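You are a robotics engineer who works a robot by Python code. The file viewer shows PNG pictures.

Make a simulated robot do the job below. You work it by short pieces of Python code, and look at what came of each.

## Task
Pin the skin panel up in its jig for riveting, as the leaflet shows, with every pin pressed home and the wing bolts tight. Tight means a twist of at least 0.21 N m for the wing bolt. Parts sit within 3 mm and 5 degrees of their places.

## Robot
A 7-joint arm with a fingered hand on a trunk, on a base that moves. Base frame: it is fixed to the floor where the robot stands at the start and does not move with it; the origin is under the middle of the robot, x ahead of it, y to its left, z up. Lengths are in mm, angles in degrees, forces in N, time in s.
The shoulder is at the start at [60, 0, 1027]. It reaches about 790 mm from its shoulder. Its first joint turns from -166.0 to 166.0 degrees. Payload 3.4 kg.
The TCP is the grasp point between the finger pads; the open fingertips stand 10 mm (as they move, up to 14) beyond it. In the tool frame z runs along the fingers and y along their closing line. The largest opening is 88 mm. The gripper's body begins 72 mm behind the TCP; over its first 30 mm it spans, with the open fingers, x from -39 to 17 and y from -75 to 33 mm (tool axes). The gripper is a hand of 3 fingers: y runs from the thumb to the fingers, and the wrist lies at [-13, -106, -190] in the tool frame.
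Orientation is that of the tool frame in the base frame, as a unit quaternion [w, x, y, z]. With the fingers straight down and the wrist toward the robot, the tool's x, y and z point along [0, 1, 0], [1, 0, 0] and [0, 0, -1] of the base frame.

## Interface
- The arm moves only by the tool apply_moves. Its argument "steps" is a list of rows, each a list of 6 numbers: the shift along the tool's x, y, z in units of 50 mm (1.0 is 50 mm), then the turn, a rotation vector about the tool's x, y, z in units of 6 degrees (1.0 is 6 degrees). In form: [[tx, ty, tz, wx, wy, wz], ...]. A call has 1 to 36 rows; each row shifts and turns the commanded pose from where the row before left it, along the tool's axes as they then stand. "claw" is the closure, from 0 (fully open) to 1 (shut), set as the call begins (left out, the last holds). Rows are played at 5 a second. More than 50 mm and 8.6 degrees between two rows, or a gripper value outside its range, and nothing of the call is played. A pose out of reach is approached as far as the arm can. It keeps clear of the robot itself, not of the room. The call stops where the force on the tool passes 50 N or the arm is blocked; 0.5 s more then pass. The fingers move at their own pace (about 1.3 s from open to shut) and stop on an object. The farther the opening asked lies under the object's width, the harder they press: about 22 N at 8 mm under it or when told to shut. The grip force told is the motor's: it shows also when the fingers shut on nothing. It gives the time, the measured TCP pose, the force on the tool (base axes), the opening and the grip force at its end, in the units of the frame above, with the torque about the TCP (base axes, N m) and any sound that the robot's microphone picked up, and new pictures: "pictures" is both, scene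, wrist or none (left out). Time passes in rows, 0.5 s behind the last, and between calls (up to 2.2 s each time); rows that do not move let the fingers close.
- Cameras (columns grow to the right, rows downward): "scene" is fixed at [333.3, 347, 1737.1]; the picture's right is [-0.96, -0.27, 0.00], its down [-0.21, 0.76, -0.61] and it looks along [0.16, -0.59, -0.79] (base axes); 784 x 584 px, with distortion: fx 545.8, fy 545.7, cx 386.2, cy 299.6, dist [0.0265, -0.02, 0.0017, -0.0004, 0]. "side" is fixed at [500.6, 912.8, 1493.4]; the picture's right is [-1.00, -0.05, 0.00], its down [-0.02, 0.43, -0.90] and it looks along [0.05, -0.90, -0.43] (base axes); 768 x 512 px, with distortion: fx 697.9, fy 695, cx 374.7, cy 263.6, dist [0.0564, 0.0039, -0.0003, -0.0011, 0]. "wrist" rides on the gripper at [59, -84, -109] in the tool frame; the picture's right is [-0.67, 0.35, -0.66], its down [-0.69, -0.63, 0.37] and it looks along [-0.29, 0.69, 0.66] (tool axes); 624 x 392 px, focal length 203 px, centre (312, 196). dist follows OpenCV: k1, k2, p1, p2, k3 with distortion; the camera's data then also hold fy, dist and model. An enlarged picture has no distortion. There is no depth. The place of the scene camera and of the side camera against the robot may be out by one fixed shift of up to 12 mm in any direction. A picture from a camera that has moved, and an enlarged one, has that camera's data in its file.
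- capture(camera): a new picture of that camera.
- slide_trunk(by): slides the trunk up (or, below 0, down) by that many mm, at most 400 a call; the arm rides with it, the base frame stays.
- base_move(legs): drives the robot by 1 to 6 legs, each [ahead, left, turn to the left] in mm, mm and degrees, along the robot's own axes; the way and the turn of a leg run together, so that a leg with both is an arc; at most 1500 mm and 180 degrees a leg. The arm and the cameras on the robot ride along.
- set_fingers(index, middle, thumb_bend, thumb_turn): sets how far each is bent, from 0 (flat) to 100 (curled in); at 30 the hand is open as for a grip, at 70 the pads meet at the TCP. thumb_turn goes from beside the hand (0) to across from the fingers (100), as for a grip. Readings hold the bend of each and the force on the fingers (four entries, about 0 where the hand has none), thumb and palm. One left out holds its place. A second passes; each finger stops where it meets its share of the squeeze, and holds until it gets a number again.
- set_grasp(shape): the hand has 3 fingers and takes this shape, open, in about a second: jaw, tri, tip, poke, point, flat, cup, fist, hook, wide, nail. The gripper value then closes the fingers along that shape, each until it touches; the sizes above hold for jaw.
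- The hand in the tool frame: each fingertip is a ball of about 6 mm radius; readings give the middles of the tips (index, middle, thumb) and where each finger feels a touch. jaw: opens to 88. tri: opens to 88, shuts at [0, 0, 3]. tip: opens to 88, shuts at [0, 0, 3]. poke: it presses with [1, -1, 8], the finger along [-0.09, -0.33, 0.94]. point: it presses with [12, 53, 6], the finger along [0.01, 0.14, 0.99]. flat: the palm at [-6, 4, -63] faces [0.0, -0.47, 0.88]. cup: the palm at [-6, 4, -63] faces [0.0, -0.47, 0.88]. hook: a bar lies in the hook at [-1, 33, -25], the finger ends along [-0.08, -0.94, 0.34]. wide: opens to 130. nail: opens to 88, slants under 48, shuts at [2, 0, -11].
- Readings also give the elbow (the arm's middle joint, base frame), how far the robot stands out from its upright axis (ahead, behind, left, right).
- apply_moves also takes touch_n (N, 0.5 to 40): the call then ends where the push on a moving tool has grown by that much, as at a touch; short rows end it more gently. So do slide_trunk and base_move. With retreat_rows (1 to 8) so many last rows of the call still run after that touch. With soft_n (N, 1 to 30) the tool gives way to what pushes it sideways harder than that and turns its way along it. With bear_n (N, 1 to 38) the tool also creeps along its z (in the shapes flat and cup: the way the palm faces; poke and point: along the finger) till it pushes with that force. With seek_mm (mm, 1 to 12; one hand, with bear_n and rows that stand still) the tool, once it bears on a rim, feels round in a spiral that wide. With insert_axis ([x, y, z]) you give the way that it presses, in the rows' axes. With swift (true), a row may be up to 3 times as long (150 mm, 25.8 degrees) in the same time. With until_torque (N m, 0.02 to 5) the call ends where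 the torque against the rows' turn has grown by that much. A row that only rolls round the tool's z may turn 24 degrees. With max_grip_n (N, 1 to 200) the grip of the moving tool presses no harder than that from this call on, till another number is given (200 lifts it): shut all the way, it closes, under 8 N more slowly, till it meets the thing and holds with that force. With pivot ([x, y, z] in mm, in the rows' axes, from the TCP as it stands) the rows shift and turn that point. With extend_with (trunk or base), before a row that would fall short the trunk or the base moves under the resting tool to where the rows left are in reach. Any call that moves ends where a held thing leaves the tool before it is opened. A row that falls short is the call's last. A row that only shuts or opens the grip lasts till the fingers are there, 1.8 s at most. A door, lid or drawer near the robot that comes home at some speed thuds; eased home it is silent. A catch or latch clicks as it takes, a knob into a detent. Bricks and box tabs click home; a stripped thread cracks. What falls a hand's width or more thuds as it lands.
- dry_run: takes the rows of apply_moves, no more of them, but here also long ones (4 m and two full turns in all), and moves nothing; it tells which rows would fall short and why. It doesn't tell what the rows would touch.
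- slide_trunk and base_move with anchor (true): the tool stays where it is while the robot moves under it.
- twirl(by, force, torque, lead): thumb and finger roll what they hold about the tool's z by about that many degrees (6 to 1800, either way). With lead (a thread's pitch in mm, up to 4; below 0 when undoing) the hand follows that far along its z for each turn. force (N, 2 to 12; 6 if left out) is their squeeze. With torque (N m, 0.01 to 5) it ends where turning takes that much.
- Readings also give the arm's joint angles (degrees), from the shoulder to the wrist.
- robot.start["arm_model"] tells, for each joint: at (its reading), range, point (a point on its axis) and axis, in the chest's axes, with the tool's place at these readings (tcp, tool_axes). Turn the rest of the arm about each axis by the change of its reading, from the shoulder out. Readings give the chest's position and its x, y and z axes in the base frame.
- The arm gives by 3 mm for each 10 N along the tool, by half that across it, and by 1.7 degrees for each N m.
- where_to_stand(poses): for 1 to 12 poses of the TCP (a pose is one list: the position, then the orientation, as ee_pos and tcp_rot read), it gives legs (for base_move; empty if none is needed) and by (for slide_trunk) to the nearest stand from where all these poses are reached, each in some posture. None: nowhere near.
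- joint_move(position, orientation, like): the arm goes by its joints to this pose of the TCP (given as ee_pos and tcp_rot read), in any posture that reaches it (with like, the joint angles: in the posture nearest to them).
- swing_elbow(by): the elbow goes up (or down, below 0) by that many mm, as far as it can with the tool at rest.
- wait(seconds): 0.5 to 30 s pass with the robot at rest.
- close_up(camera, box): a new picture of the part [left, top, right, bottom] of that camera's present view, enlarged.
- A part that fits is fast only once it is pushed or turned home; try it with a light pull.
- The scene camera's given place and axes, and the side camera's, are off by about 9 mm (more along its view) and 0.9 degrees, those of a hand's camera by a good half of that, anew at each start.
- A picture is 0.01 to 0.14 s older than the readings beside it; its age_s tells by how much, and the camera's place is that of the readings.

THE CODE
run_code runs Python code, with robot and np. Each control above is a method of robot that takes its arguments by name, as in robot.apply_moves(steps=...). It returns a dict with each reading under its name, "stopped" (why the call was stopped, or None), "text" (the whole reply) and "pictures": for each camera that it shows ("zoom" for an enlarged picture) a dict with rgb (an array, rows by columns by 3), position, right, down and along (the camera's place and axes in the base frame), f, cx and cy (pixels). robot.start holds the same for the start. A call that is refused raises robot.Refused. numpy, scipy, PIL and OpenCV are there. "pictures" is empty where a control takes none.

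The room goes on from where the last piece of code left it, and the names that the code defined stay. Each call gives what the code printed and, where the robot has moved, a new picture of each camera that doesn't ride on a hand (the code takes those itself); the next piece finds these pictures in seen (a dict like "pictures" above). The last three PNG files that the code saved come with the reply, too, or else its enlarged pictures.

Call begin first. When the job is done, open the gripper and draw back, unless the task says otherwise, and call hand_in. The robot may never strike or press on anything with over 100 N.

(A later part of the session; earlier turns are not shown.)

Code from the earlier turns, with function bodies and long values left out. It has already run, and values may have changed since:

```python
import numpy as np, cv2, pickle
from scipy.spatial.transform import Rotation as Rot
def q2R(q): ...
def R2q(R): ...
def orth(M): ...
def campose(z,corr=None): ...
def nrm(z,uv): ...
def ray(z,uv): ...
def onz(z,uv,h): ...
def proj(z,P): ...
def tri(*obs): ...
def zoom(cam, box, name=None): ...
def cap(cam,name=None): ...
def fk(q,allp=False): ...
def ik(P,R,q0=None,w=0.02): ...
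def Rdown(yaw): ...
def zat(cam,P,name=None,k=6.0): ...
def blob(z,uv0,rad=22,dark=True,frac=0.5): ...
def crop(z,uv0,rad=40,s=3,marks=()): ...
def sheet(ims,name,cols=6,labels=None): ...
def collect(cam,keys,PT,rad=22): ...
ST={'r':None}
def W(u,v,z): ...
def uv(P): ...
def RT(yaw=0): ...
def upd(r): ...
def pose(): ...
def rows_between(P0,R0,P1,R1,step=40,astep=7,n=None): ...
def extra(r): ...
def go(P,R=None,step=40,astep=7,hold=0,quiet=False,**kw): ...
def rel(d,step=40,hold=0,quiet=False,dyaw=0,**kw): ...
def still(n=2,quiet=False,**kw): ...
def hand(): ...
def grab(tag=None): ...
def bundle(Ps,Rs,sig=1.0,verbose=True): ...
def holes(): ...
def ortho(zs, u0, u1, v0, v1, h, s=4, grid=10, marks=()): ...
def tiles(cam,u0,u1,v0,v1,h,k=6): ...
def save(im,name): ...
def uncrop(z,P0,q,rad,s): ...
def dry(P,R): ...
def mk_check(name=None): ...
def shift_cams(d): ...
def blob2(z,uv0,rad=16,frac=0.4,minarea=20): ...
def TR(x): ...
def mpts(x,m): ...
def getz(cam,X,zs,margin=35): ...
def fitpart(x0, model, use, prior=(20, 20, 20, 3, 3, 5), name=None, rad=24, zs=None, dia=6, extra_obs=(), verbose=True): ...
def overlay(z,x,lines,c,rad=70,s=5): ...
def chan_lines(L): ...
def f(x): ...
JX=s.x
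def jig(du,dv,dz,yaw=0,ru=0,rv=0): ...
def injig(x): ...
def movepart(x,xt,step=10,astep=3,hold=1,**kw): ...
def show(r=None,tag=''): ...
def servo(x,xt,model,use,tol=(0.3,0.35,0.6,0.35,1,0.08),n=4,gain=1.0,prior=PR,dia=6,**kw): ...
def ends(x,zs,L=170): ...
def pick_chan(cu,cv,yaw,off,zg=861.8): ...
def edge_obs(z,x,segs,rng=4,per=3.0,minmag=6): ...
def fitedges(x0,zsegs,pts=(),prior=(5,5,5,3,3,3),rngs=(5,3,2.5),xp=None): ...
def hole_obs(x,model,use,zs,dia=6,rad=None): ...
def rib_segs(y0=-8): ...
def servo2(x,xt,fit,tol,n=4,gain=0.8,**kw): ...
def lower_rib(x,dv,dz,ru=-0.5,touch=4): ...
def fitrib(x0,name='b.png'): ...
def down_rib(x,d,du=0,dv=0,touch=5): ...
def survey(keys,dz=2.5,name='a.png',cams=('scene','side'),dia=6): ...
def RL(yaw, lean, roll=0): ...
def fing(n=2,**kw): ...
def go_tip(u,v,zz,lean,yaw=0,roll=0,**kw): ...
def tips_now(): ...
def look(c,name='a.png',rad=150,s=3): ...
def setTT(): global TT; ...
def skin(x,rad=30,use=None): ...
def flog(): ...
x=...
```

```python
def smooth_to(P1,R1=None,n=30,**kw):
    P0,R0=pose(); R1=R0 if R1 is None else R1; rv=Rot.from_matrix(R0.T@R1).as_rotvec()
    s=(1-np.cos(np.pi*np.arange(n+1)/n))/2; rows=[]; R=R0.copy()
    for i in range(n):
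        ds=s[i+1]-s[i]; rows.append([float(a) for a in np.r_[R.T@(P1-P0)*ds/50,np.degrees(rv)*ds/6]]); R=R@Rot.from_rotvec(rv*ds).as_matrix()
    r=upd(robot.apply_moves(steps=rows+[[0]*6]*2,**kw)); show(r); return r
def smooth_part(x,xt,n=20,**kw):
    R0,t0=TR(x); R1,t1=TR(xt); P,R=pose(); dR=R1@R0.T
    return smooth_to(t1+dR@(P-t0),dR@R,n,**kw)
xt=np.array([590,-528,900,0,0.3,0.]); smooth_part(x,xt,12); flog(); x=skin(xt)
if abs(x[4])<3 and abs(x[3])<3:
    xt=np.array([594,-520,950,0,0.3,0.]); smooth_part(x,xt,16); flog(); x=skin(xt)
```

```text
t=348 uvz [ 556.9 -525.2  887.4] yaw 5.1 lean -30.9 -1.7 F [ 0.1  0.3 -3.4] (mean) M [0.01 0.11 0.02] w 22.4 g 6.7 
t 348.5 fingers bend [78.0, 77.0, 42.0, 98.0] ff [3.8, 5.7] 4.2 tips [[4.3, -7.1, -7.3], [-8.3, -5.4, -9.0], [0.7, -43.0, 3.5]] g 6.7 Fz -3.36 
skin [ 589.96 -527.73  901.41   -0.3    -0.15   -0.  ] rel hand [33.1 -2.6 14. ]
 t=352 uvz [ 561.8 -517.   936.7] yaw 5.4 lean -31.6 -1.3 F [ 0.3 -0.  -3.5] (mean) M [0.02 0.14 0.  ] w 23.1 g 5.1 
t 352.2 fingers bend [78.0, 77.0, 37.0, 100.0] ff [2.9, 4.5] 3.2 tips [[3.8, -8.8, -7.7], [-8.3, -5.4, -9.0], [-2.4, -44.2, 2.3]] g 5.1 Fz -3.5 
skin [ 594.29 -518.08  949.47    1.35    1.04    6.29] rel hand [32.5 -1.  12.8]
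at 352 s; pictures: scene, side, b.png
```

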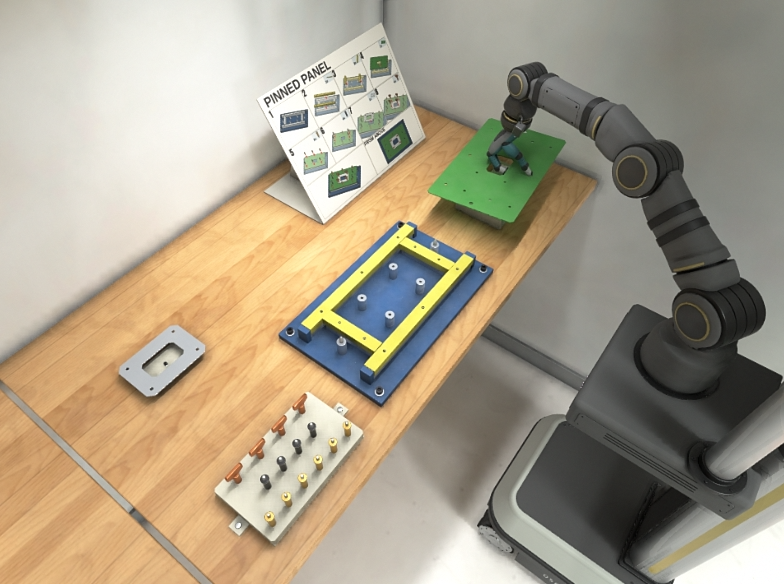

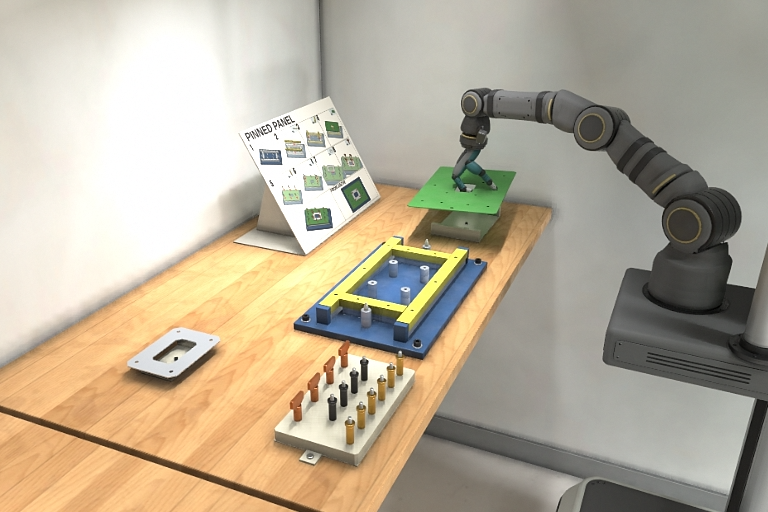

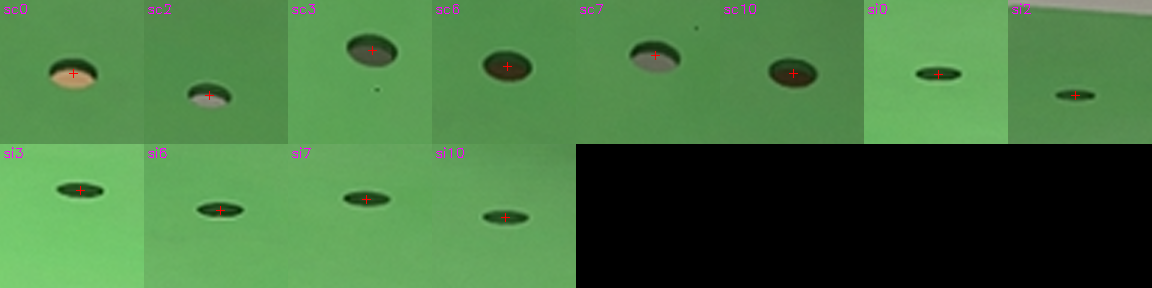

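```python
for j in range(3): upd(robot.wait(seconds=0.5)); flog()
print(ST['r'].get('touch')); x=skin(x); x=skin(x)
P,R=pose(); look(P+W(0,0,15));
```

```text
t 352.7 fingers bend [78.0, 77.0, 37.0, 100.0] ff [3.0, 4.4] 3.2 tips [[3.8, -8.8, -7.7], [-8.3, -5.4, -9.0], [-2.4, -44.2, 2.3]] g 4.9 Fz -3.51 
t 353.2 fingers bend [78.0, 77.0, 37.0, 100.0] ff [3.1, 4.2] 3.2 tips [[3.8, -8.8, -7.7], [-8.3, -5.4, -9.0], [-2.4, -44.2, 2.3]] g 5.2 Fz -3.31 
t 353.7 fingers bend [78.0, 77.0, 37.0, 100.0] ff [3.2, 4.2] 3.2 tips [[3.8, -8.8, -7.7], [-8.3, -5.4, -9.0], [-2.4, -44.2, 2.3]] g 5.5 Fz -3.49 
[[3.9, -9.2, -11.3], [-7.9, -6.9, -13.0], [-3.5, -40.6, 5.7]]
skin [ 594.39 -518.22  949.36    0.43    1.18    6.13] rel hand [32.6 -1.1 12.8]
skin [ 594.3  -518.27  949.4     0.42    1.19    6.12] rel hand [32.5 -1.1 12.8]
at 354 s; pictures: scene, side, b.png, a.png
```

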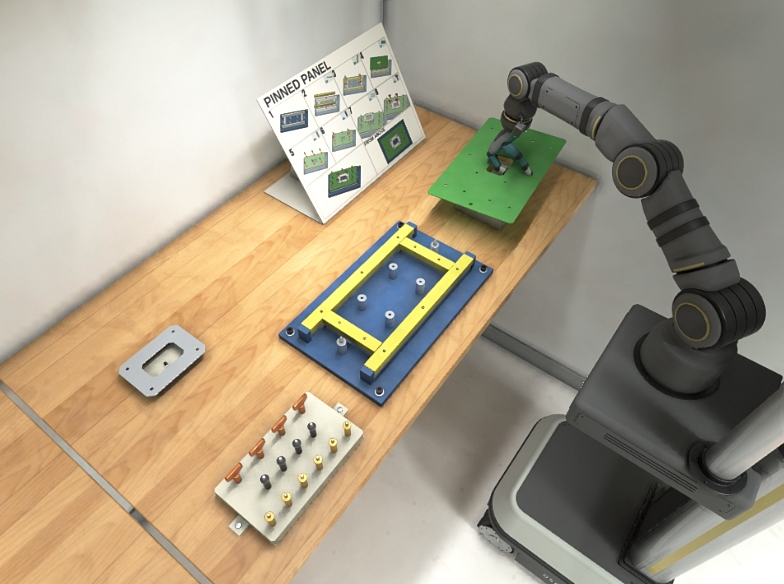

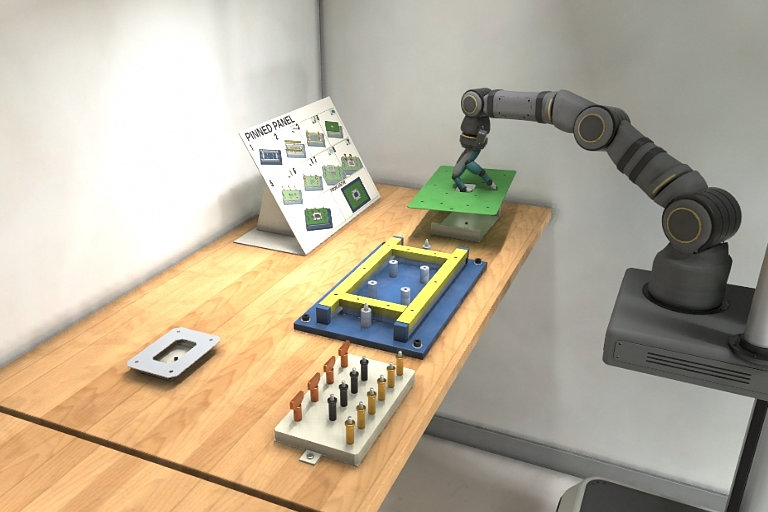

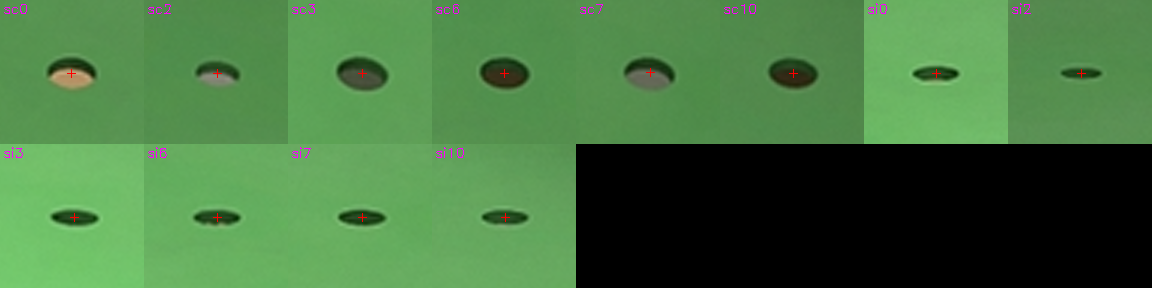

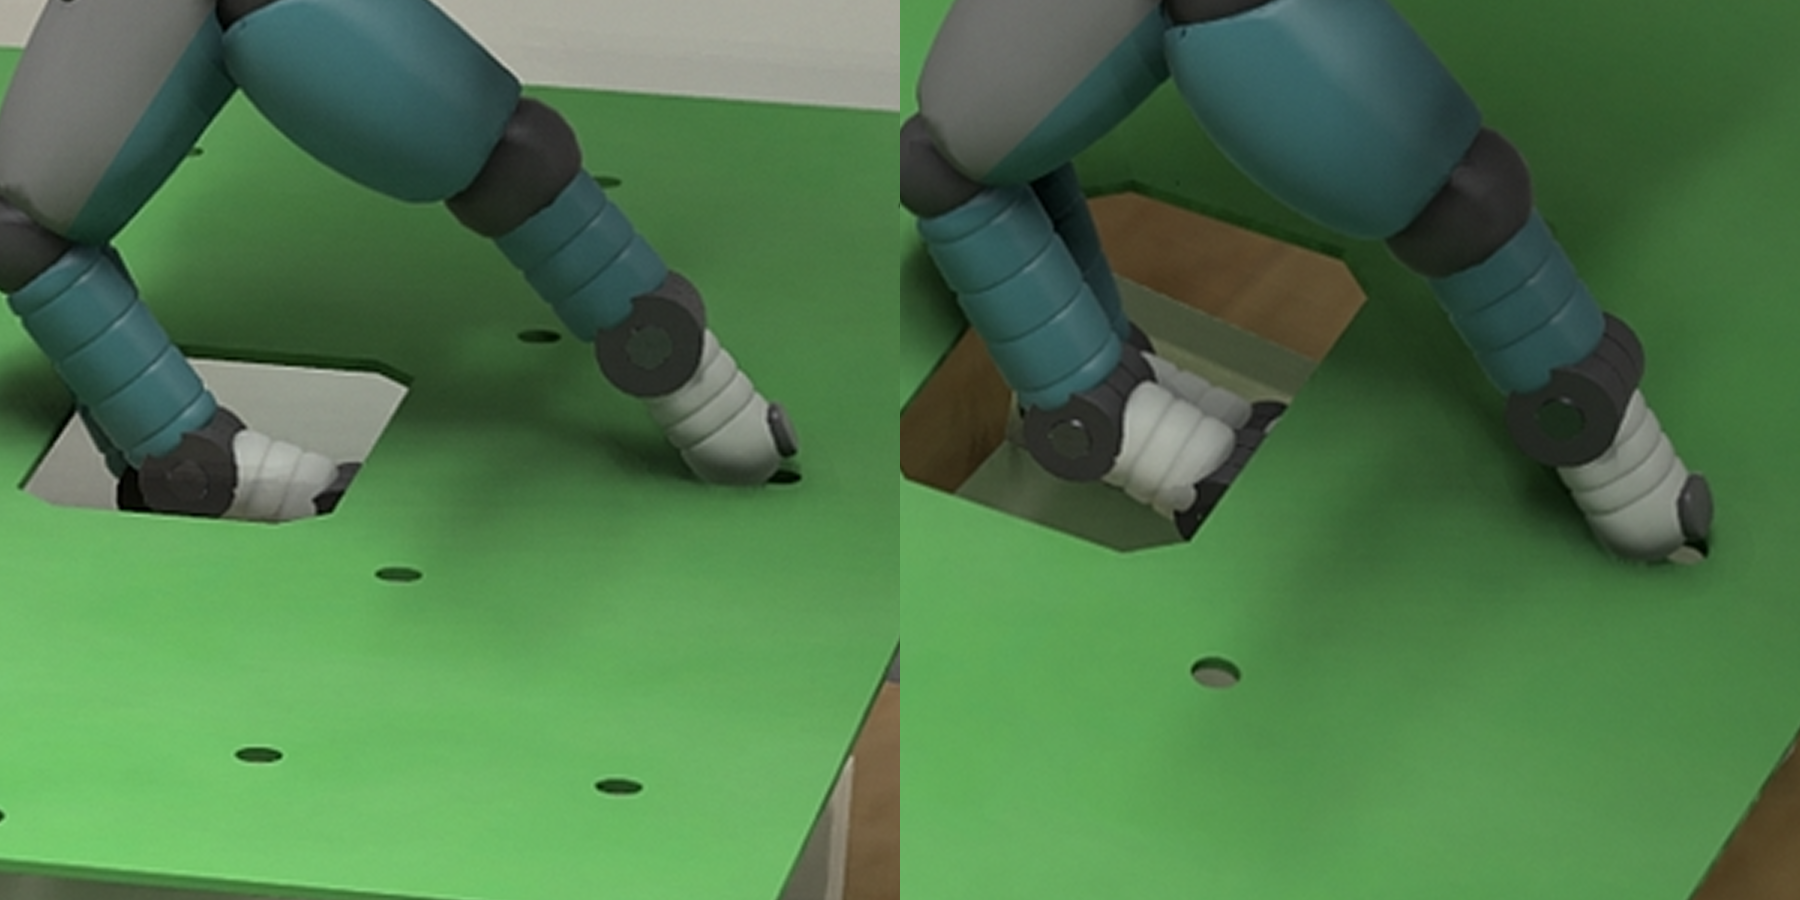

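```python
xt=np.array([596,-330,950,0,0.3,0.2]); r=smooth_part(x,xt,34); flog(); x=skin(xt,rad=40)
if not r['stopped'] and abs(x[3])<4 and abs(x[4])<4:
    xt=jig(0,0,55); r=smooth_part(x,xt,34); flog(); x=skin(xt,rad=40)
```

```text
t=361 uvz [ 563.8 -325.3  934.5] yaw -1.0 lean -30.5 1.8 F [ 0.   0.  -3.7] (mean) M [-0.02  0.09  0.01] w 23.1 g 4.8 
t 361.4 fingers bend [78.0, 77.0, 37.0, 100.0] ff [3.0, 4.1] 3.1 tips [[3.8, -8.8, -7.7], [-8.3, -5.4, -9.0], [-2.4, -44.2, 2.3]] g 4.8 Fz -3.67 
skin [ 595.69 -328.13  950.16    0.79   -0.09    0.07] rel hand [31.9 -2.8 15.7]
 t=369 uvz [ 563.9 -104.8  935.2] yaw -1.4 lean -30.7 1.1 F [ 0.1  0.1 -3.6] (mean) M [ 0.01  0.12 -0.01] w 23.1 g 5.2 
t 369.2 fingers bend [78.0, 77.0, 37.0, 100.0] ff [3.2, 4.2] 3.2 tips [[3.8, -8.8, -7.7], [-8.3, -5.4, -9.0], [-2.4, -44.2, 2.3]] g 5.2 Fz -3.55 
skin [ 596.2  -106.7   950.72   -0.29    0.03    0.15] rel hand [32.3 -1.9 15.5]
at 369 s; pictures: scene, side, b.png
```

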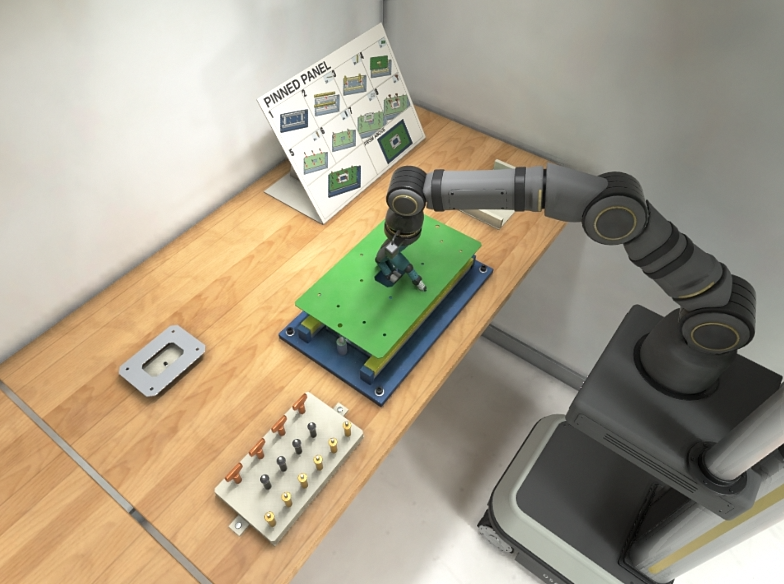

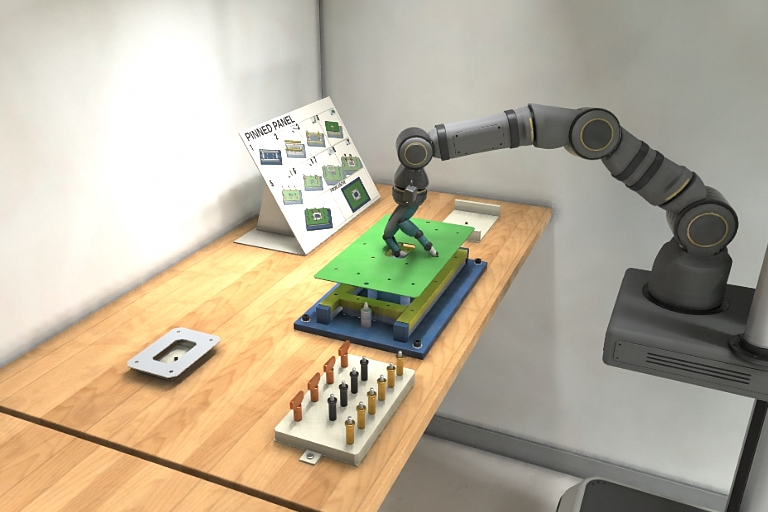

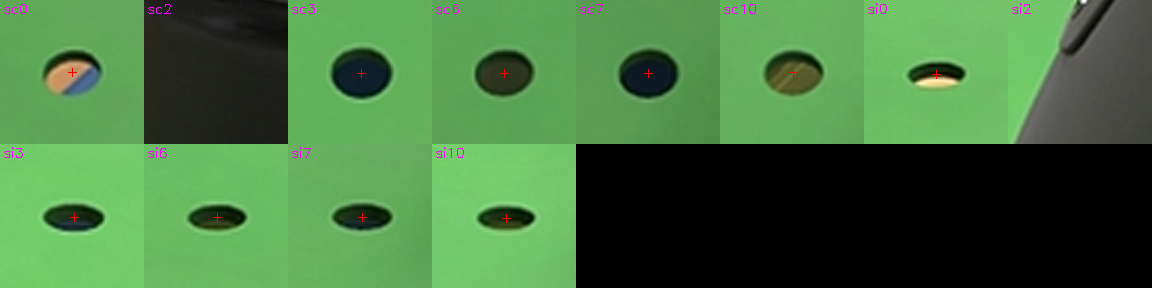

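```python
SKU={'scene':[0,3,5,6,7,10],'side':[0,3,5,6,7,10]}
xt=jig(0,0,26); r=smooth_part(x,xt,12); flog(); x=skin(xt); print(injig(x))
for i in range(2):
    e_=injig(x)
    if np.hypot(e_[0],e_[1])<0.6 and abs(e_[5])<0.2 and abs(e_[3])<0.5 and abs(e_[4])<0.8: break
    r=smooth_part(x,x+0.8*(xt-x),4); flog(); x=skin(xt); print(injig(x))
look(mpts(JX,[0,156,20]),rad=80,s=4);
```

```text
t=372 uvz [ 565.5 -105.8  904.4] yaw -1.1 lean -30.5 1.4 F [-0.4  0.  -3.7] (mean) M [ 0.    0.13 -0.02] w 23.1 g 5.1 
t 372.1 fingers bend [78.0, 77.0, 37.0, 100.0] ff [3.1, 4.0] 3.2 tips [[3.8, -8.8, -7.7], [-8.3, -5.4, -9.0], [-2.4, -44.2, 2.3]] g 5.1 Fz -3.67 
skin [ 597.06 -108.49  919.25   -0.14   -0.01    0.05] rel hand [31.5 -2.7 14.8]
[-0.4  -1.23 25.06 -0.18  0.08 -0.11]
 t=373 uvz [ 566.8 -103.8  904. ] yaw -1.1 lean -30.5 1.4 F [ 0.3  0.1 -3.4] (mean) M [ 0.02  0.12 -0.01] w 23.1 g 5.4 
t 373.4 fingers bend [78.0, 77.0, 37.0, 100.0] ff [3.1, 4.1] 3.2 tips [[3.8, -8.8, -7.7], [-8.3, -5.4, -9.0], [-2.4, -44.2, 2.3]] g 5.4 Fz -3.41 
skin [ 598.56 -107.15  919.94    0.01   -0.05    0.06] rel hand [31.8 -3.4 15.9]
[ 1.11  0.11 25.74 -0.03  0.05 -0.1 ]
 t=375 uvz [ 565.  -105.9  903.9] yaw -1.1 lean -30.5 1.4 F [-0.2  0.2 -3.8] (mean) M [0.03 0.11 0.01] w 23.1 g 5.1 
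t 374.7 fingers bend [78.0, 77.0, 37.0, 100.0] ff [3.1, 4.1] 3.1 tips [[3.8, -8.8, -7.7], [-8.3, -5.4, -9.0], [-2.4, -44.2, 2.3]] g 5.1 Fz -3.82 
skin [ 597.51 -107.57  920.29   -0.05   -0.04    0.06] rel hand [32.5 -1.6 16.4]
[ 0.05 -0.31 26.1  -0.09  0.06 -0.1 ]
at 375 s; pictures: scene, side, b.png, a.png
```

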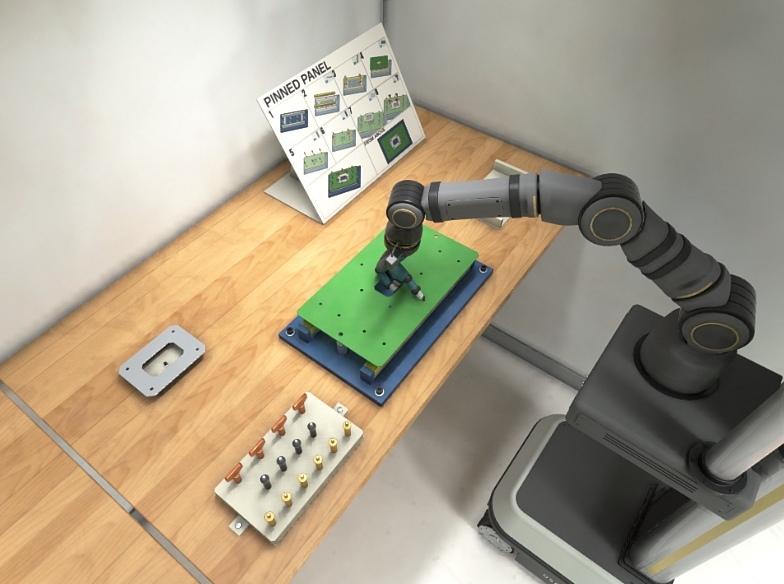

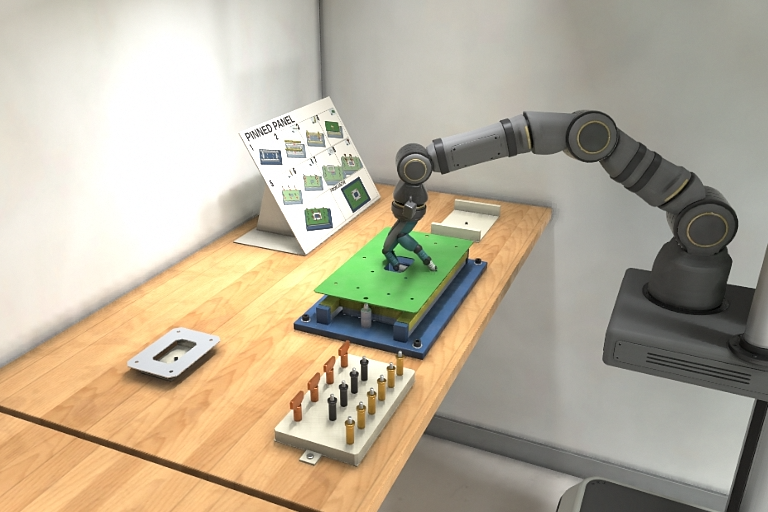

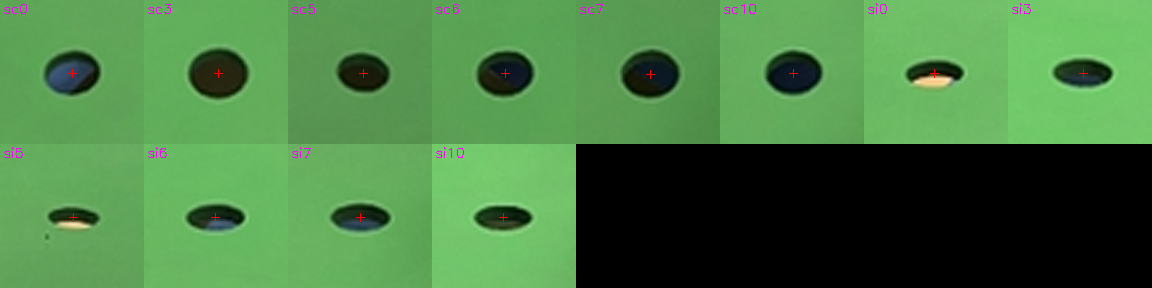

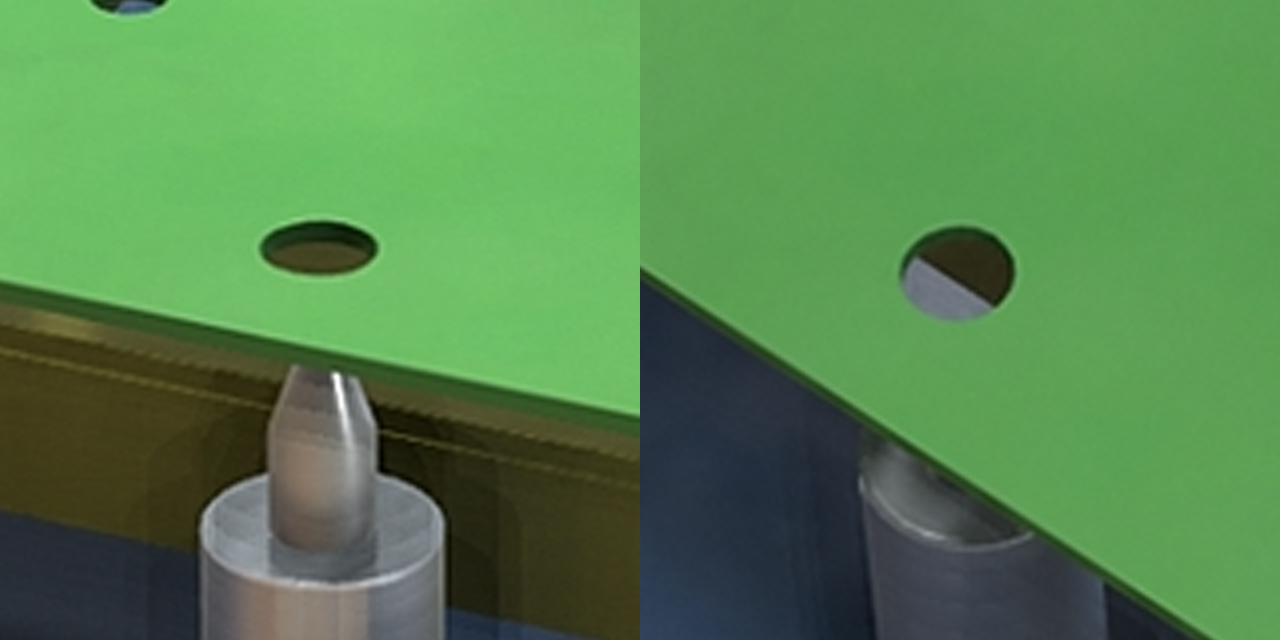

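```python
for dz in (17,12,8):
    xt=jig(0,0,dz); xx=xt.copy(); xx[3:5]=x[3:5]
    r=smooth_part(x,xx,8); flog(); x=skin(xx); e_=injig(x); print(e_)
    if abs(e_[3])>1.0 or abs(e_[2]-dz)>2 or r['stopped']: break
zs=[zat('side',mpts(JX,[0,156,10])),zat('side',mpts(JX,[0,-156,10]))]
sheet([crop(zs[0],proj(zs[0],mpts(JX,[0,156,10])),80,4),crop(zs[1],proj(zs[1],mpts(JX,[0,-156,10])),80,4)],'a.png',2)
```

```text
t=377 uvz [ 565.2 -105.2  894.5] yaw -1.1 lean -30.5 1.4 F [-0.2  0.3 -3.7] (mean) M [0.   0.1  0.01] w 23.1 g 5.1 
t 376.8 fingers bend [78.0, 77.0, 37.0, 100.0] ff [3.0, 4.1] 3.3 tips [[3.8, -8.8, -7.7], [-8.3, -5.4, -9.0], [-2.4, -44.2, 2.3]] g 5.1 Fz -3.71 
skin [ 597.07 -107.22  910.7    -0.     -0.09    0.09] rel hand [31.9 -2.  16.2]
[-0.4   0.04 16.51 -0.04  0.01 -0.07]
 t=379 uvz [ 566.1 -104.   892.2] yaw -0.5 lean -30.3 1.4 F [ 0.2  0.  -3.6] (mean) M [ 0.03  0.06 -0.01] w 23.1 g 5.2 
t 378.9 fingers bend [78.0, 77.0, 37.0, 100.0] ff [3.1, 4.1] 3.3 tips [[3.8, -8.8, -7.7], [-8.3, -5.4, -9.0], [-2.4, -44.2, 2.3]] g 5.2 Fz -3.64 
skin [ 597.15 -107.28  908.07    0.24   -0.27    0.37] rel hand [31.  -3.3 15.9]
[-0.32 -0.02 13.87  0.2  -0.17  0.22]
 t=381 uvz [ 566.  -105.4  885.9] yaw -0.4 lean -30.2 1.3 F [-1.2 -0.  -3.5] (mean) M [0.06 0.08 0.  ] w 25.6 g 3.8 
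t 381.2 fingers bend [78.0, 78.0, 38.0, 98.0] ff [2.1, 3.3] 2.0 tips [[3.7, -6.2, -8.2], [-8.3, -5.4, -9.0], [2.6, -46.0, 1.7]] g 3.8 Fz -3.47 
skin [ 597.79 -107.03  900.98    0.03    1.26    0.14] rel hand [31.8 -1.6 15.1]
[ 0.31  0.22  6.79 -0.01  1.35 -0.02]
at 381 s; pictures: scene, side, b.png, a.png
```

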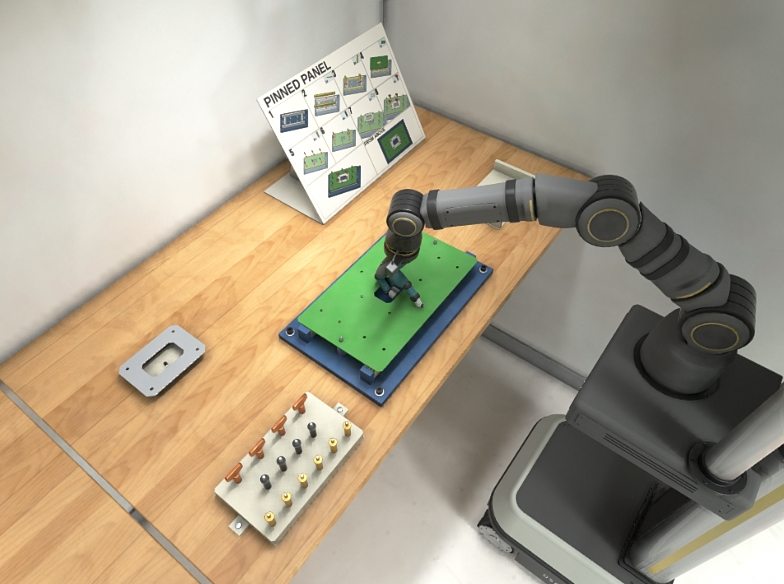

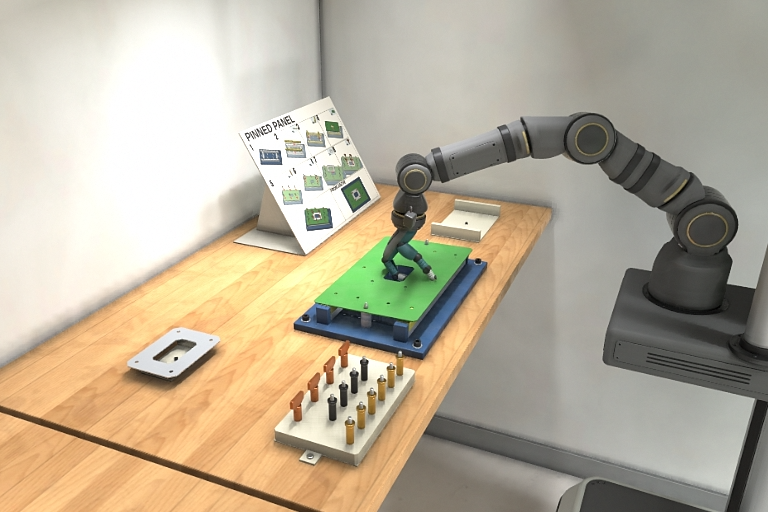

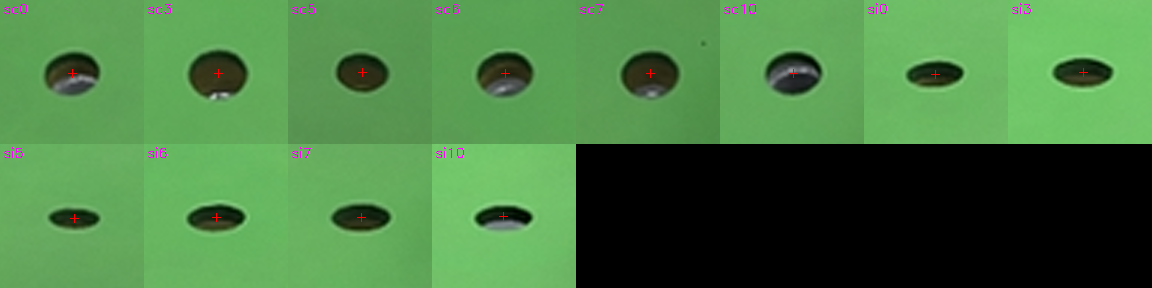

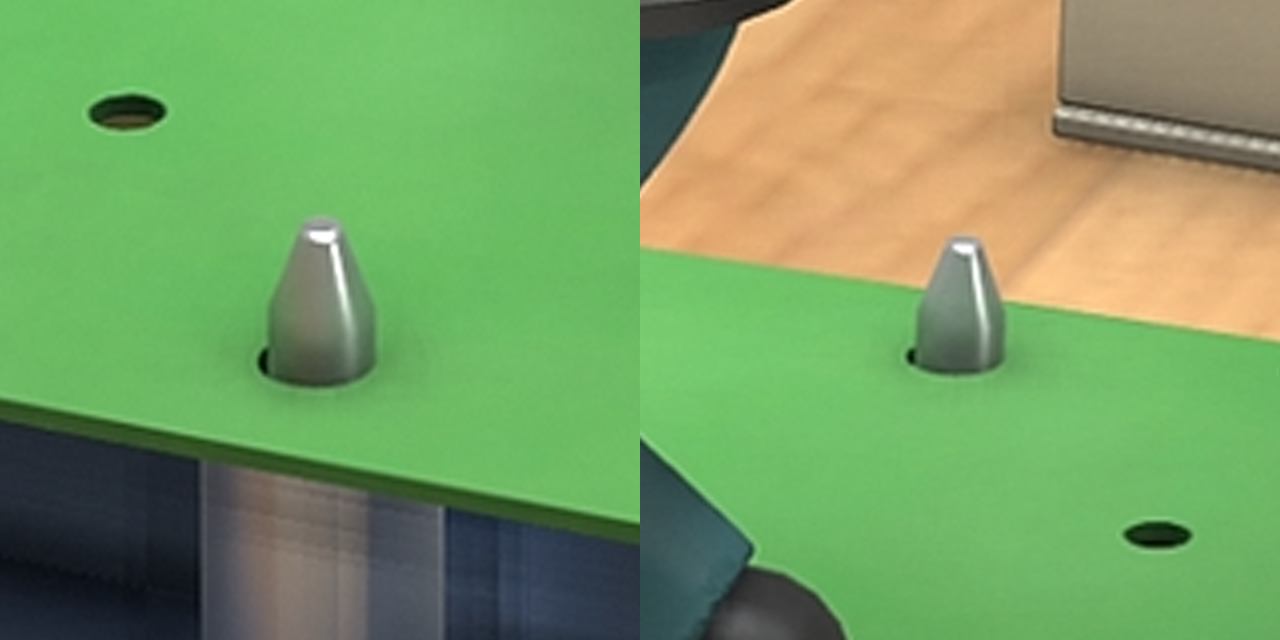

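```python
upd(robot.set_fingers(thumb_bend=0,thumb_turn=100)); flog()
e=597.5-22.5; T=898.8; vv=-106.5; setTT(); tips_now()
r=go_tip(e-11,vv,T-10,24,step=1.0,astep=1.0,touch_n=5,hold=1); tips_now(); x=skin(jig(0,0,4.6)); print(injig(x))
```

```text
t 382.5 fingers bend [78.0, 77.0, 10.0, 94.0] ff [2.1, 1.3] 0.0 tips [[3.7, -6.2, -8.2], [-8.3, -5.4, -9.0], [4.8, -63.0, -3.8]] g 1.5 Fz -2.14 
tips [[564.9, -100.6, 895.4], [565.8, -112.6, 895.5], [514.4, -98.6, 921.7]] ff [2.1, 1.3, 0.1, 0.0, 0.0, 0.0] touch [[3.2, -9.2, -12.0], [-7.7, 34.9, -41.2], None]
 t=385 uvz [ 565.5 -104.   877.8] yaw -0.2 lean -23.5 0.2 F [0.4 0.5 1.1]  M [ 0.03  0.01 -0.01] w 42.1 g 0.1 
tips [[561.8, -99.5, 888.3], [564.2, -112.4, 888.2], [507.9, -101.4, 909.0]] ff [0.0, 0.0, 0.0, 0.0, 0.0, 0.0] touch None
skin [ 597.23 -107.11  898.93    0.06   -0.12    0.16] rel hand [31.7 -3.1 21.1]
[-0.26  0.14  4.74  0.03 -0.02  0.  ]
at 385 s; pictures: scene, side, b.png
```

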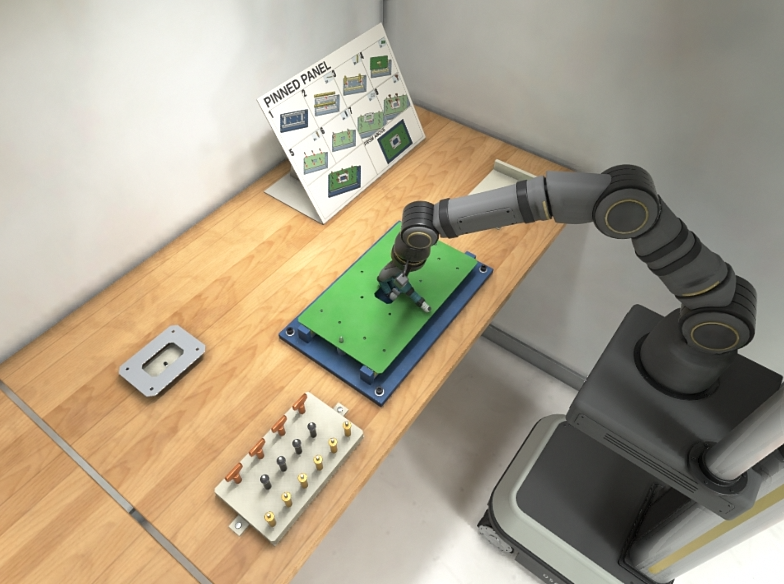

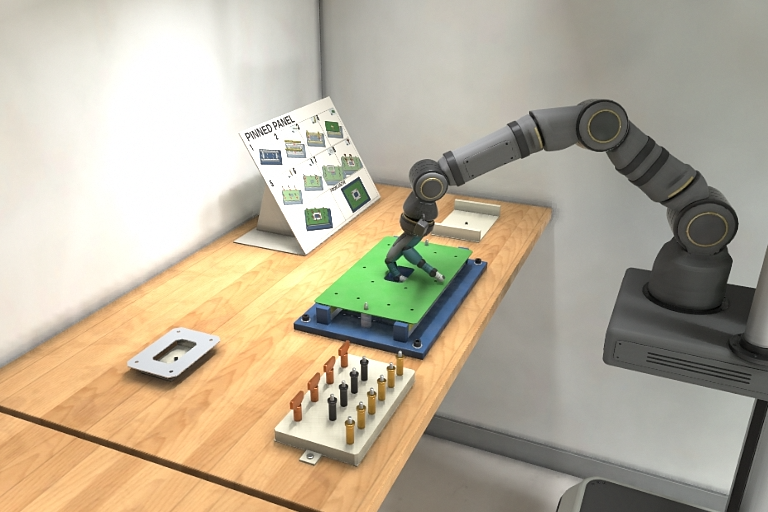

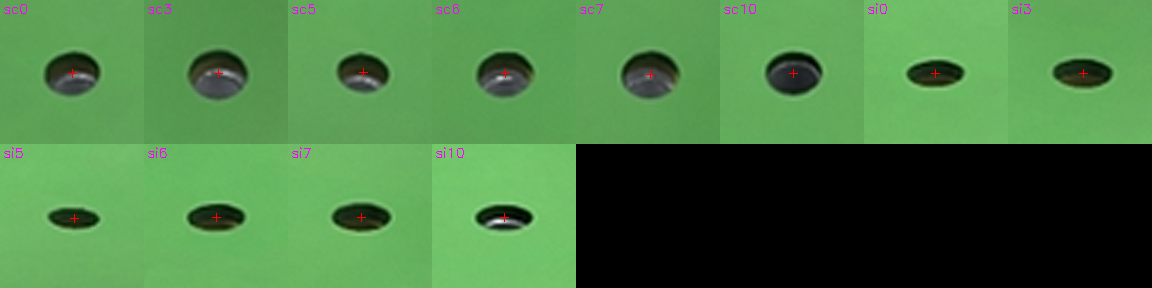

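```python
fing(2,index=71,middle=71,thumb_bend=0); setTT(); tips_now()
for (du,dz,l) in [(-3,-16,20),(0,-13,14),(5.5,-9.5,10),(10.5,-3,10),(11,8,10)]:
    r=go_tip(e+du,vv,T+dz,l,step=1.5,astep=1.2,touch_n=2.5); tips_now()
    if r['stopped']: break
else:
    rel([0,0,70],step=15)
x=skin(jig(0,0,4.7)); print(injig(x))
```

```text
{'index': 71, 'middle': 71, 'thumb_bend': 0} bend [71.0, 71.0, 10.0, 94.0] ff [0.0, 0.1, 0.0, 0.0, 0.0, 0.1] tips [[5.4, 4.2, 2.7], [-8.7, 4.8, 2.1], [1.6, -63.0, -3.6]] 
   rel uvz [[2.8, 5.4, -4.1], [3.5, -8.7, -4.0], [-56.0, 1.7, 29.0]]
tips [[567.6, -97.8, 873.2], [568.3, -111.9, 873.3], [508.8, -101.6, 906.3]] ff [0.0, 0.1, 0.0, 0.0, 0.0, 0.1] touch None
 t=390 uvz [ 569.5 -106.   887.6] yaw 0.2 lean -19.8 -0.2 F [ 0.3  0.  -0.6]  M [ 0.01 -0.01  0.  ] w 52.6 g 0.0 
tips [[572.5, -100.6, 883.6], [573.3, -114.7, 884.0], [511.4, -104.9, 914.0]] ff [0.0, 0.0, 0.1, 0.0, 0.0, 0.1] touch None
 t=391 uvz [ 571.8 -104.5  889.6] yaw 0.3 lean -13.9 -0.2 F [0.2 0.5 0.2]  M [0.02 0.02 0.02] w 53.2 g 0.1 
tips [[575.2, -99.1, 886.0], [576.0, -113.2, 886.4], [511.2, -103.4, 909.6]] ff [0.0, 0.0, 0.0, 0.0, 0.1, 0.0] touch None
 t=392 uvz [ 576.2 -105.5  891.7] yaw -0.1 lean -9.9 -0.1 F [-0.1 -0.6  0.3]  M [ 0.01 -0.01 -0.01] w 53.4 g 0.1 
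tips [[579.9, -100.1, 888.3], [580.6, -114.2, 888.8], [514.4, -103.9, 907.3]] ff [0.1, 0.1, 0.0, 0.1, 0.1, 0.0] touch None
 t=394 uvz [ 581.5 -105.2  899.5] yaw -0.1 lean -9.9 -0.1 F [-0.5  0.5  0.3]  M [ 0.02  0.02 -0.03] w 53.7 g 0.0 
tips [[585.2, -99.8, 896.1], [585.9, -113.9, 896.6], [519.7, -103.7, 915.1]] ff [0.0, 0.0, 0.0, 0.0, 0.0, 0.0] touch None
 t=396 uvz [ 581.2 -103.4  909.1] yaw -0.2 lean -9.9 -0.1 F [-0.4  0.2 -0.3]  M [-0.03 -0.01  0.02] w 54.0 g 0.0 
tips [[584.9, -98.0, 905.7], [585.6, -112.1, 906.2], [519.4, -101.8, 924.7]] ff [0.1, 0.0, 0.0, 0.0, 0.0, 0.0] touch None
 t=398 uvz [ 581.4 -104.6  980.1] yaw -0.2 lean -9.9 -0.1 F [ 0.6 -0.5  0.3]  M [-0.02  0.02  0.  ] w 53.9 g 0.1 
skin [ 597.21 -107.11  898.93    0.06   -0.12    0.16] rel hand [ 15.8  -2.5 -81.2]
[-0.27  0.14  4.74  0.02 -0.02 -0.  ]
at 398 s; pictures: scene, side, b.png
```

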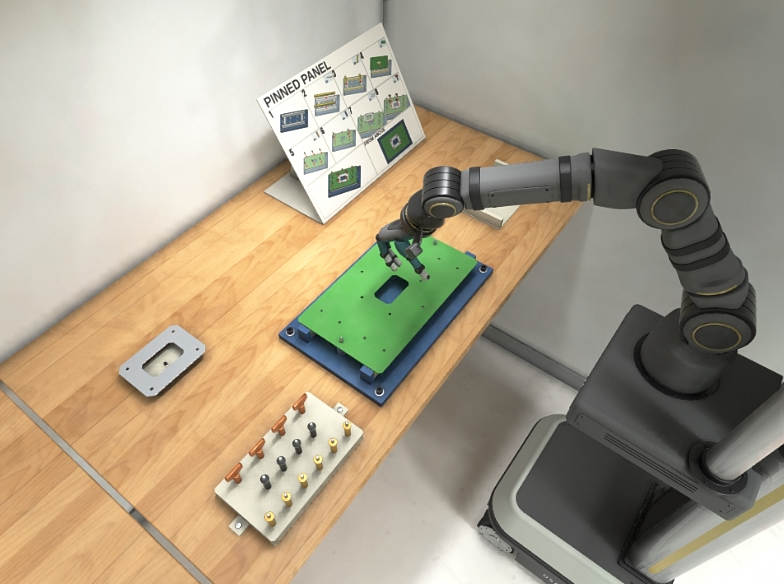

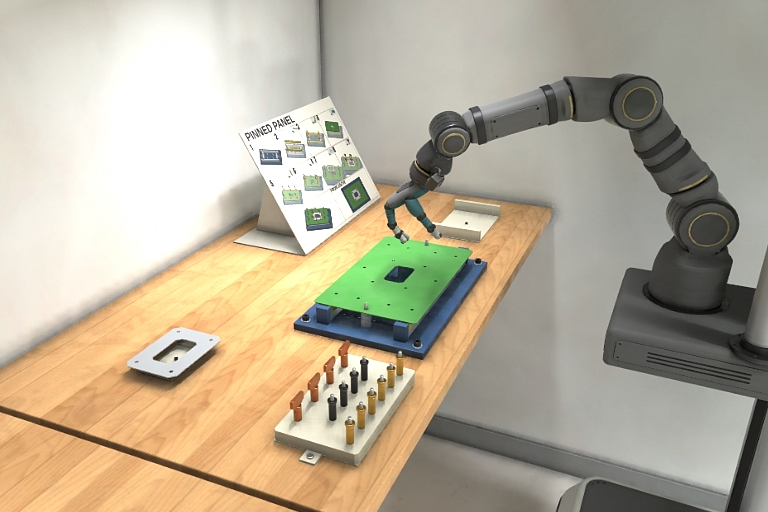

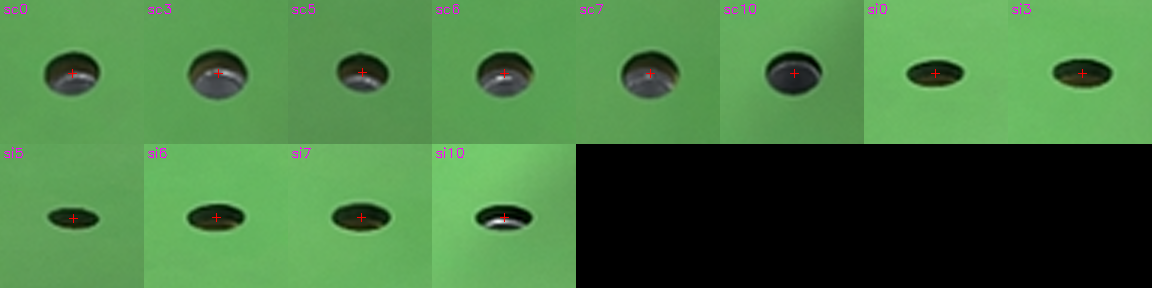

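```python
xSK=x.copy()
upd(robot.set_grasp(shape='jaw')); go(W(540,-200,1050),RT(0),claw=0.5,max_grip_n=200)
zr1=zoom('scene',[215,385,375,550]); zr2=zoom('side',[275,335,425,455])
sheet([zr1['rgb'],zr2['rgb']],'a.png',2)
zl=zoom('side',[280,150,390,225]); 
sheet([crop(zl,(75,145),60,5),crop(zl,(225,65),60,5),crop(zoom('side',[290,120,400,195]),(465,150),60,5)],'b.png',3)
```

```text
t=400 uvz [ 539.5 -200.  1048.2] yaw 0.0 lean -0.1 0.3 F [-0.5  0.   0.3]  M [0.   0.   0.01] w 43.8 g 0.0
at 400 s; pictures: scene, side, a.png, b.png
```

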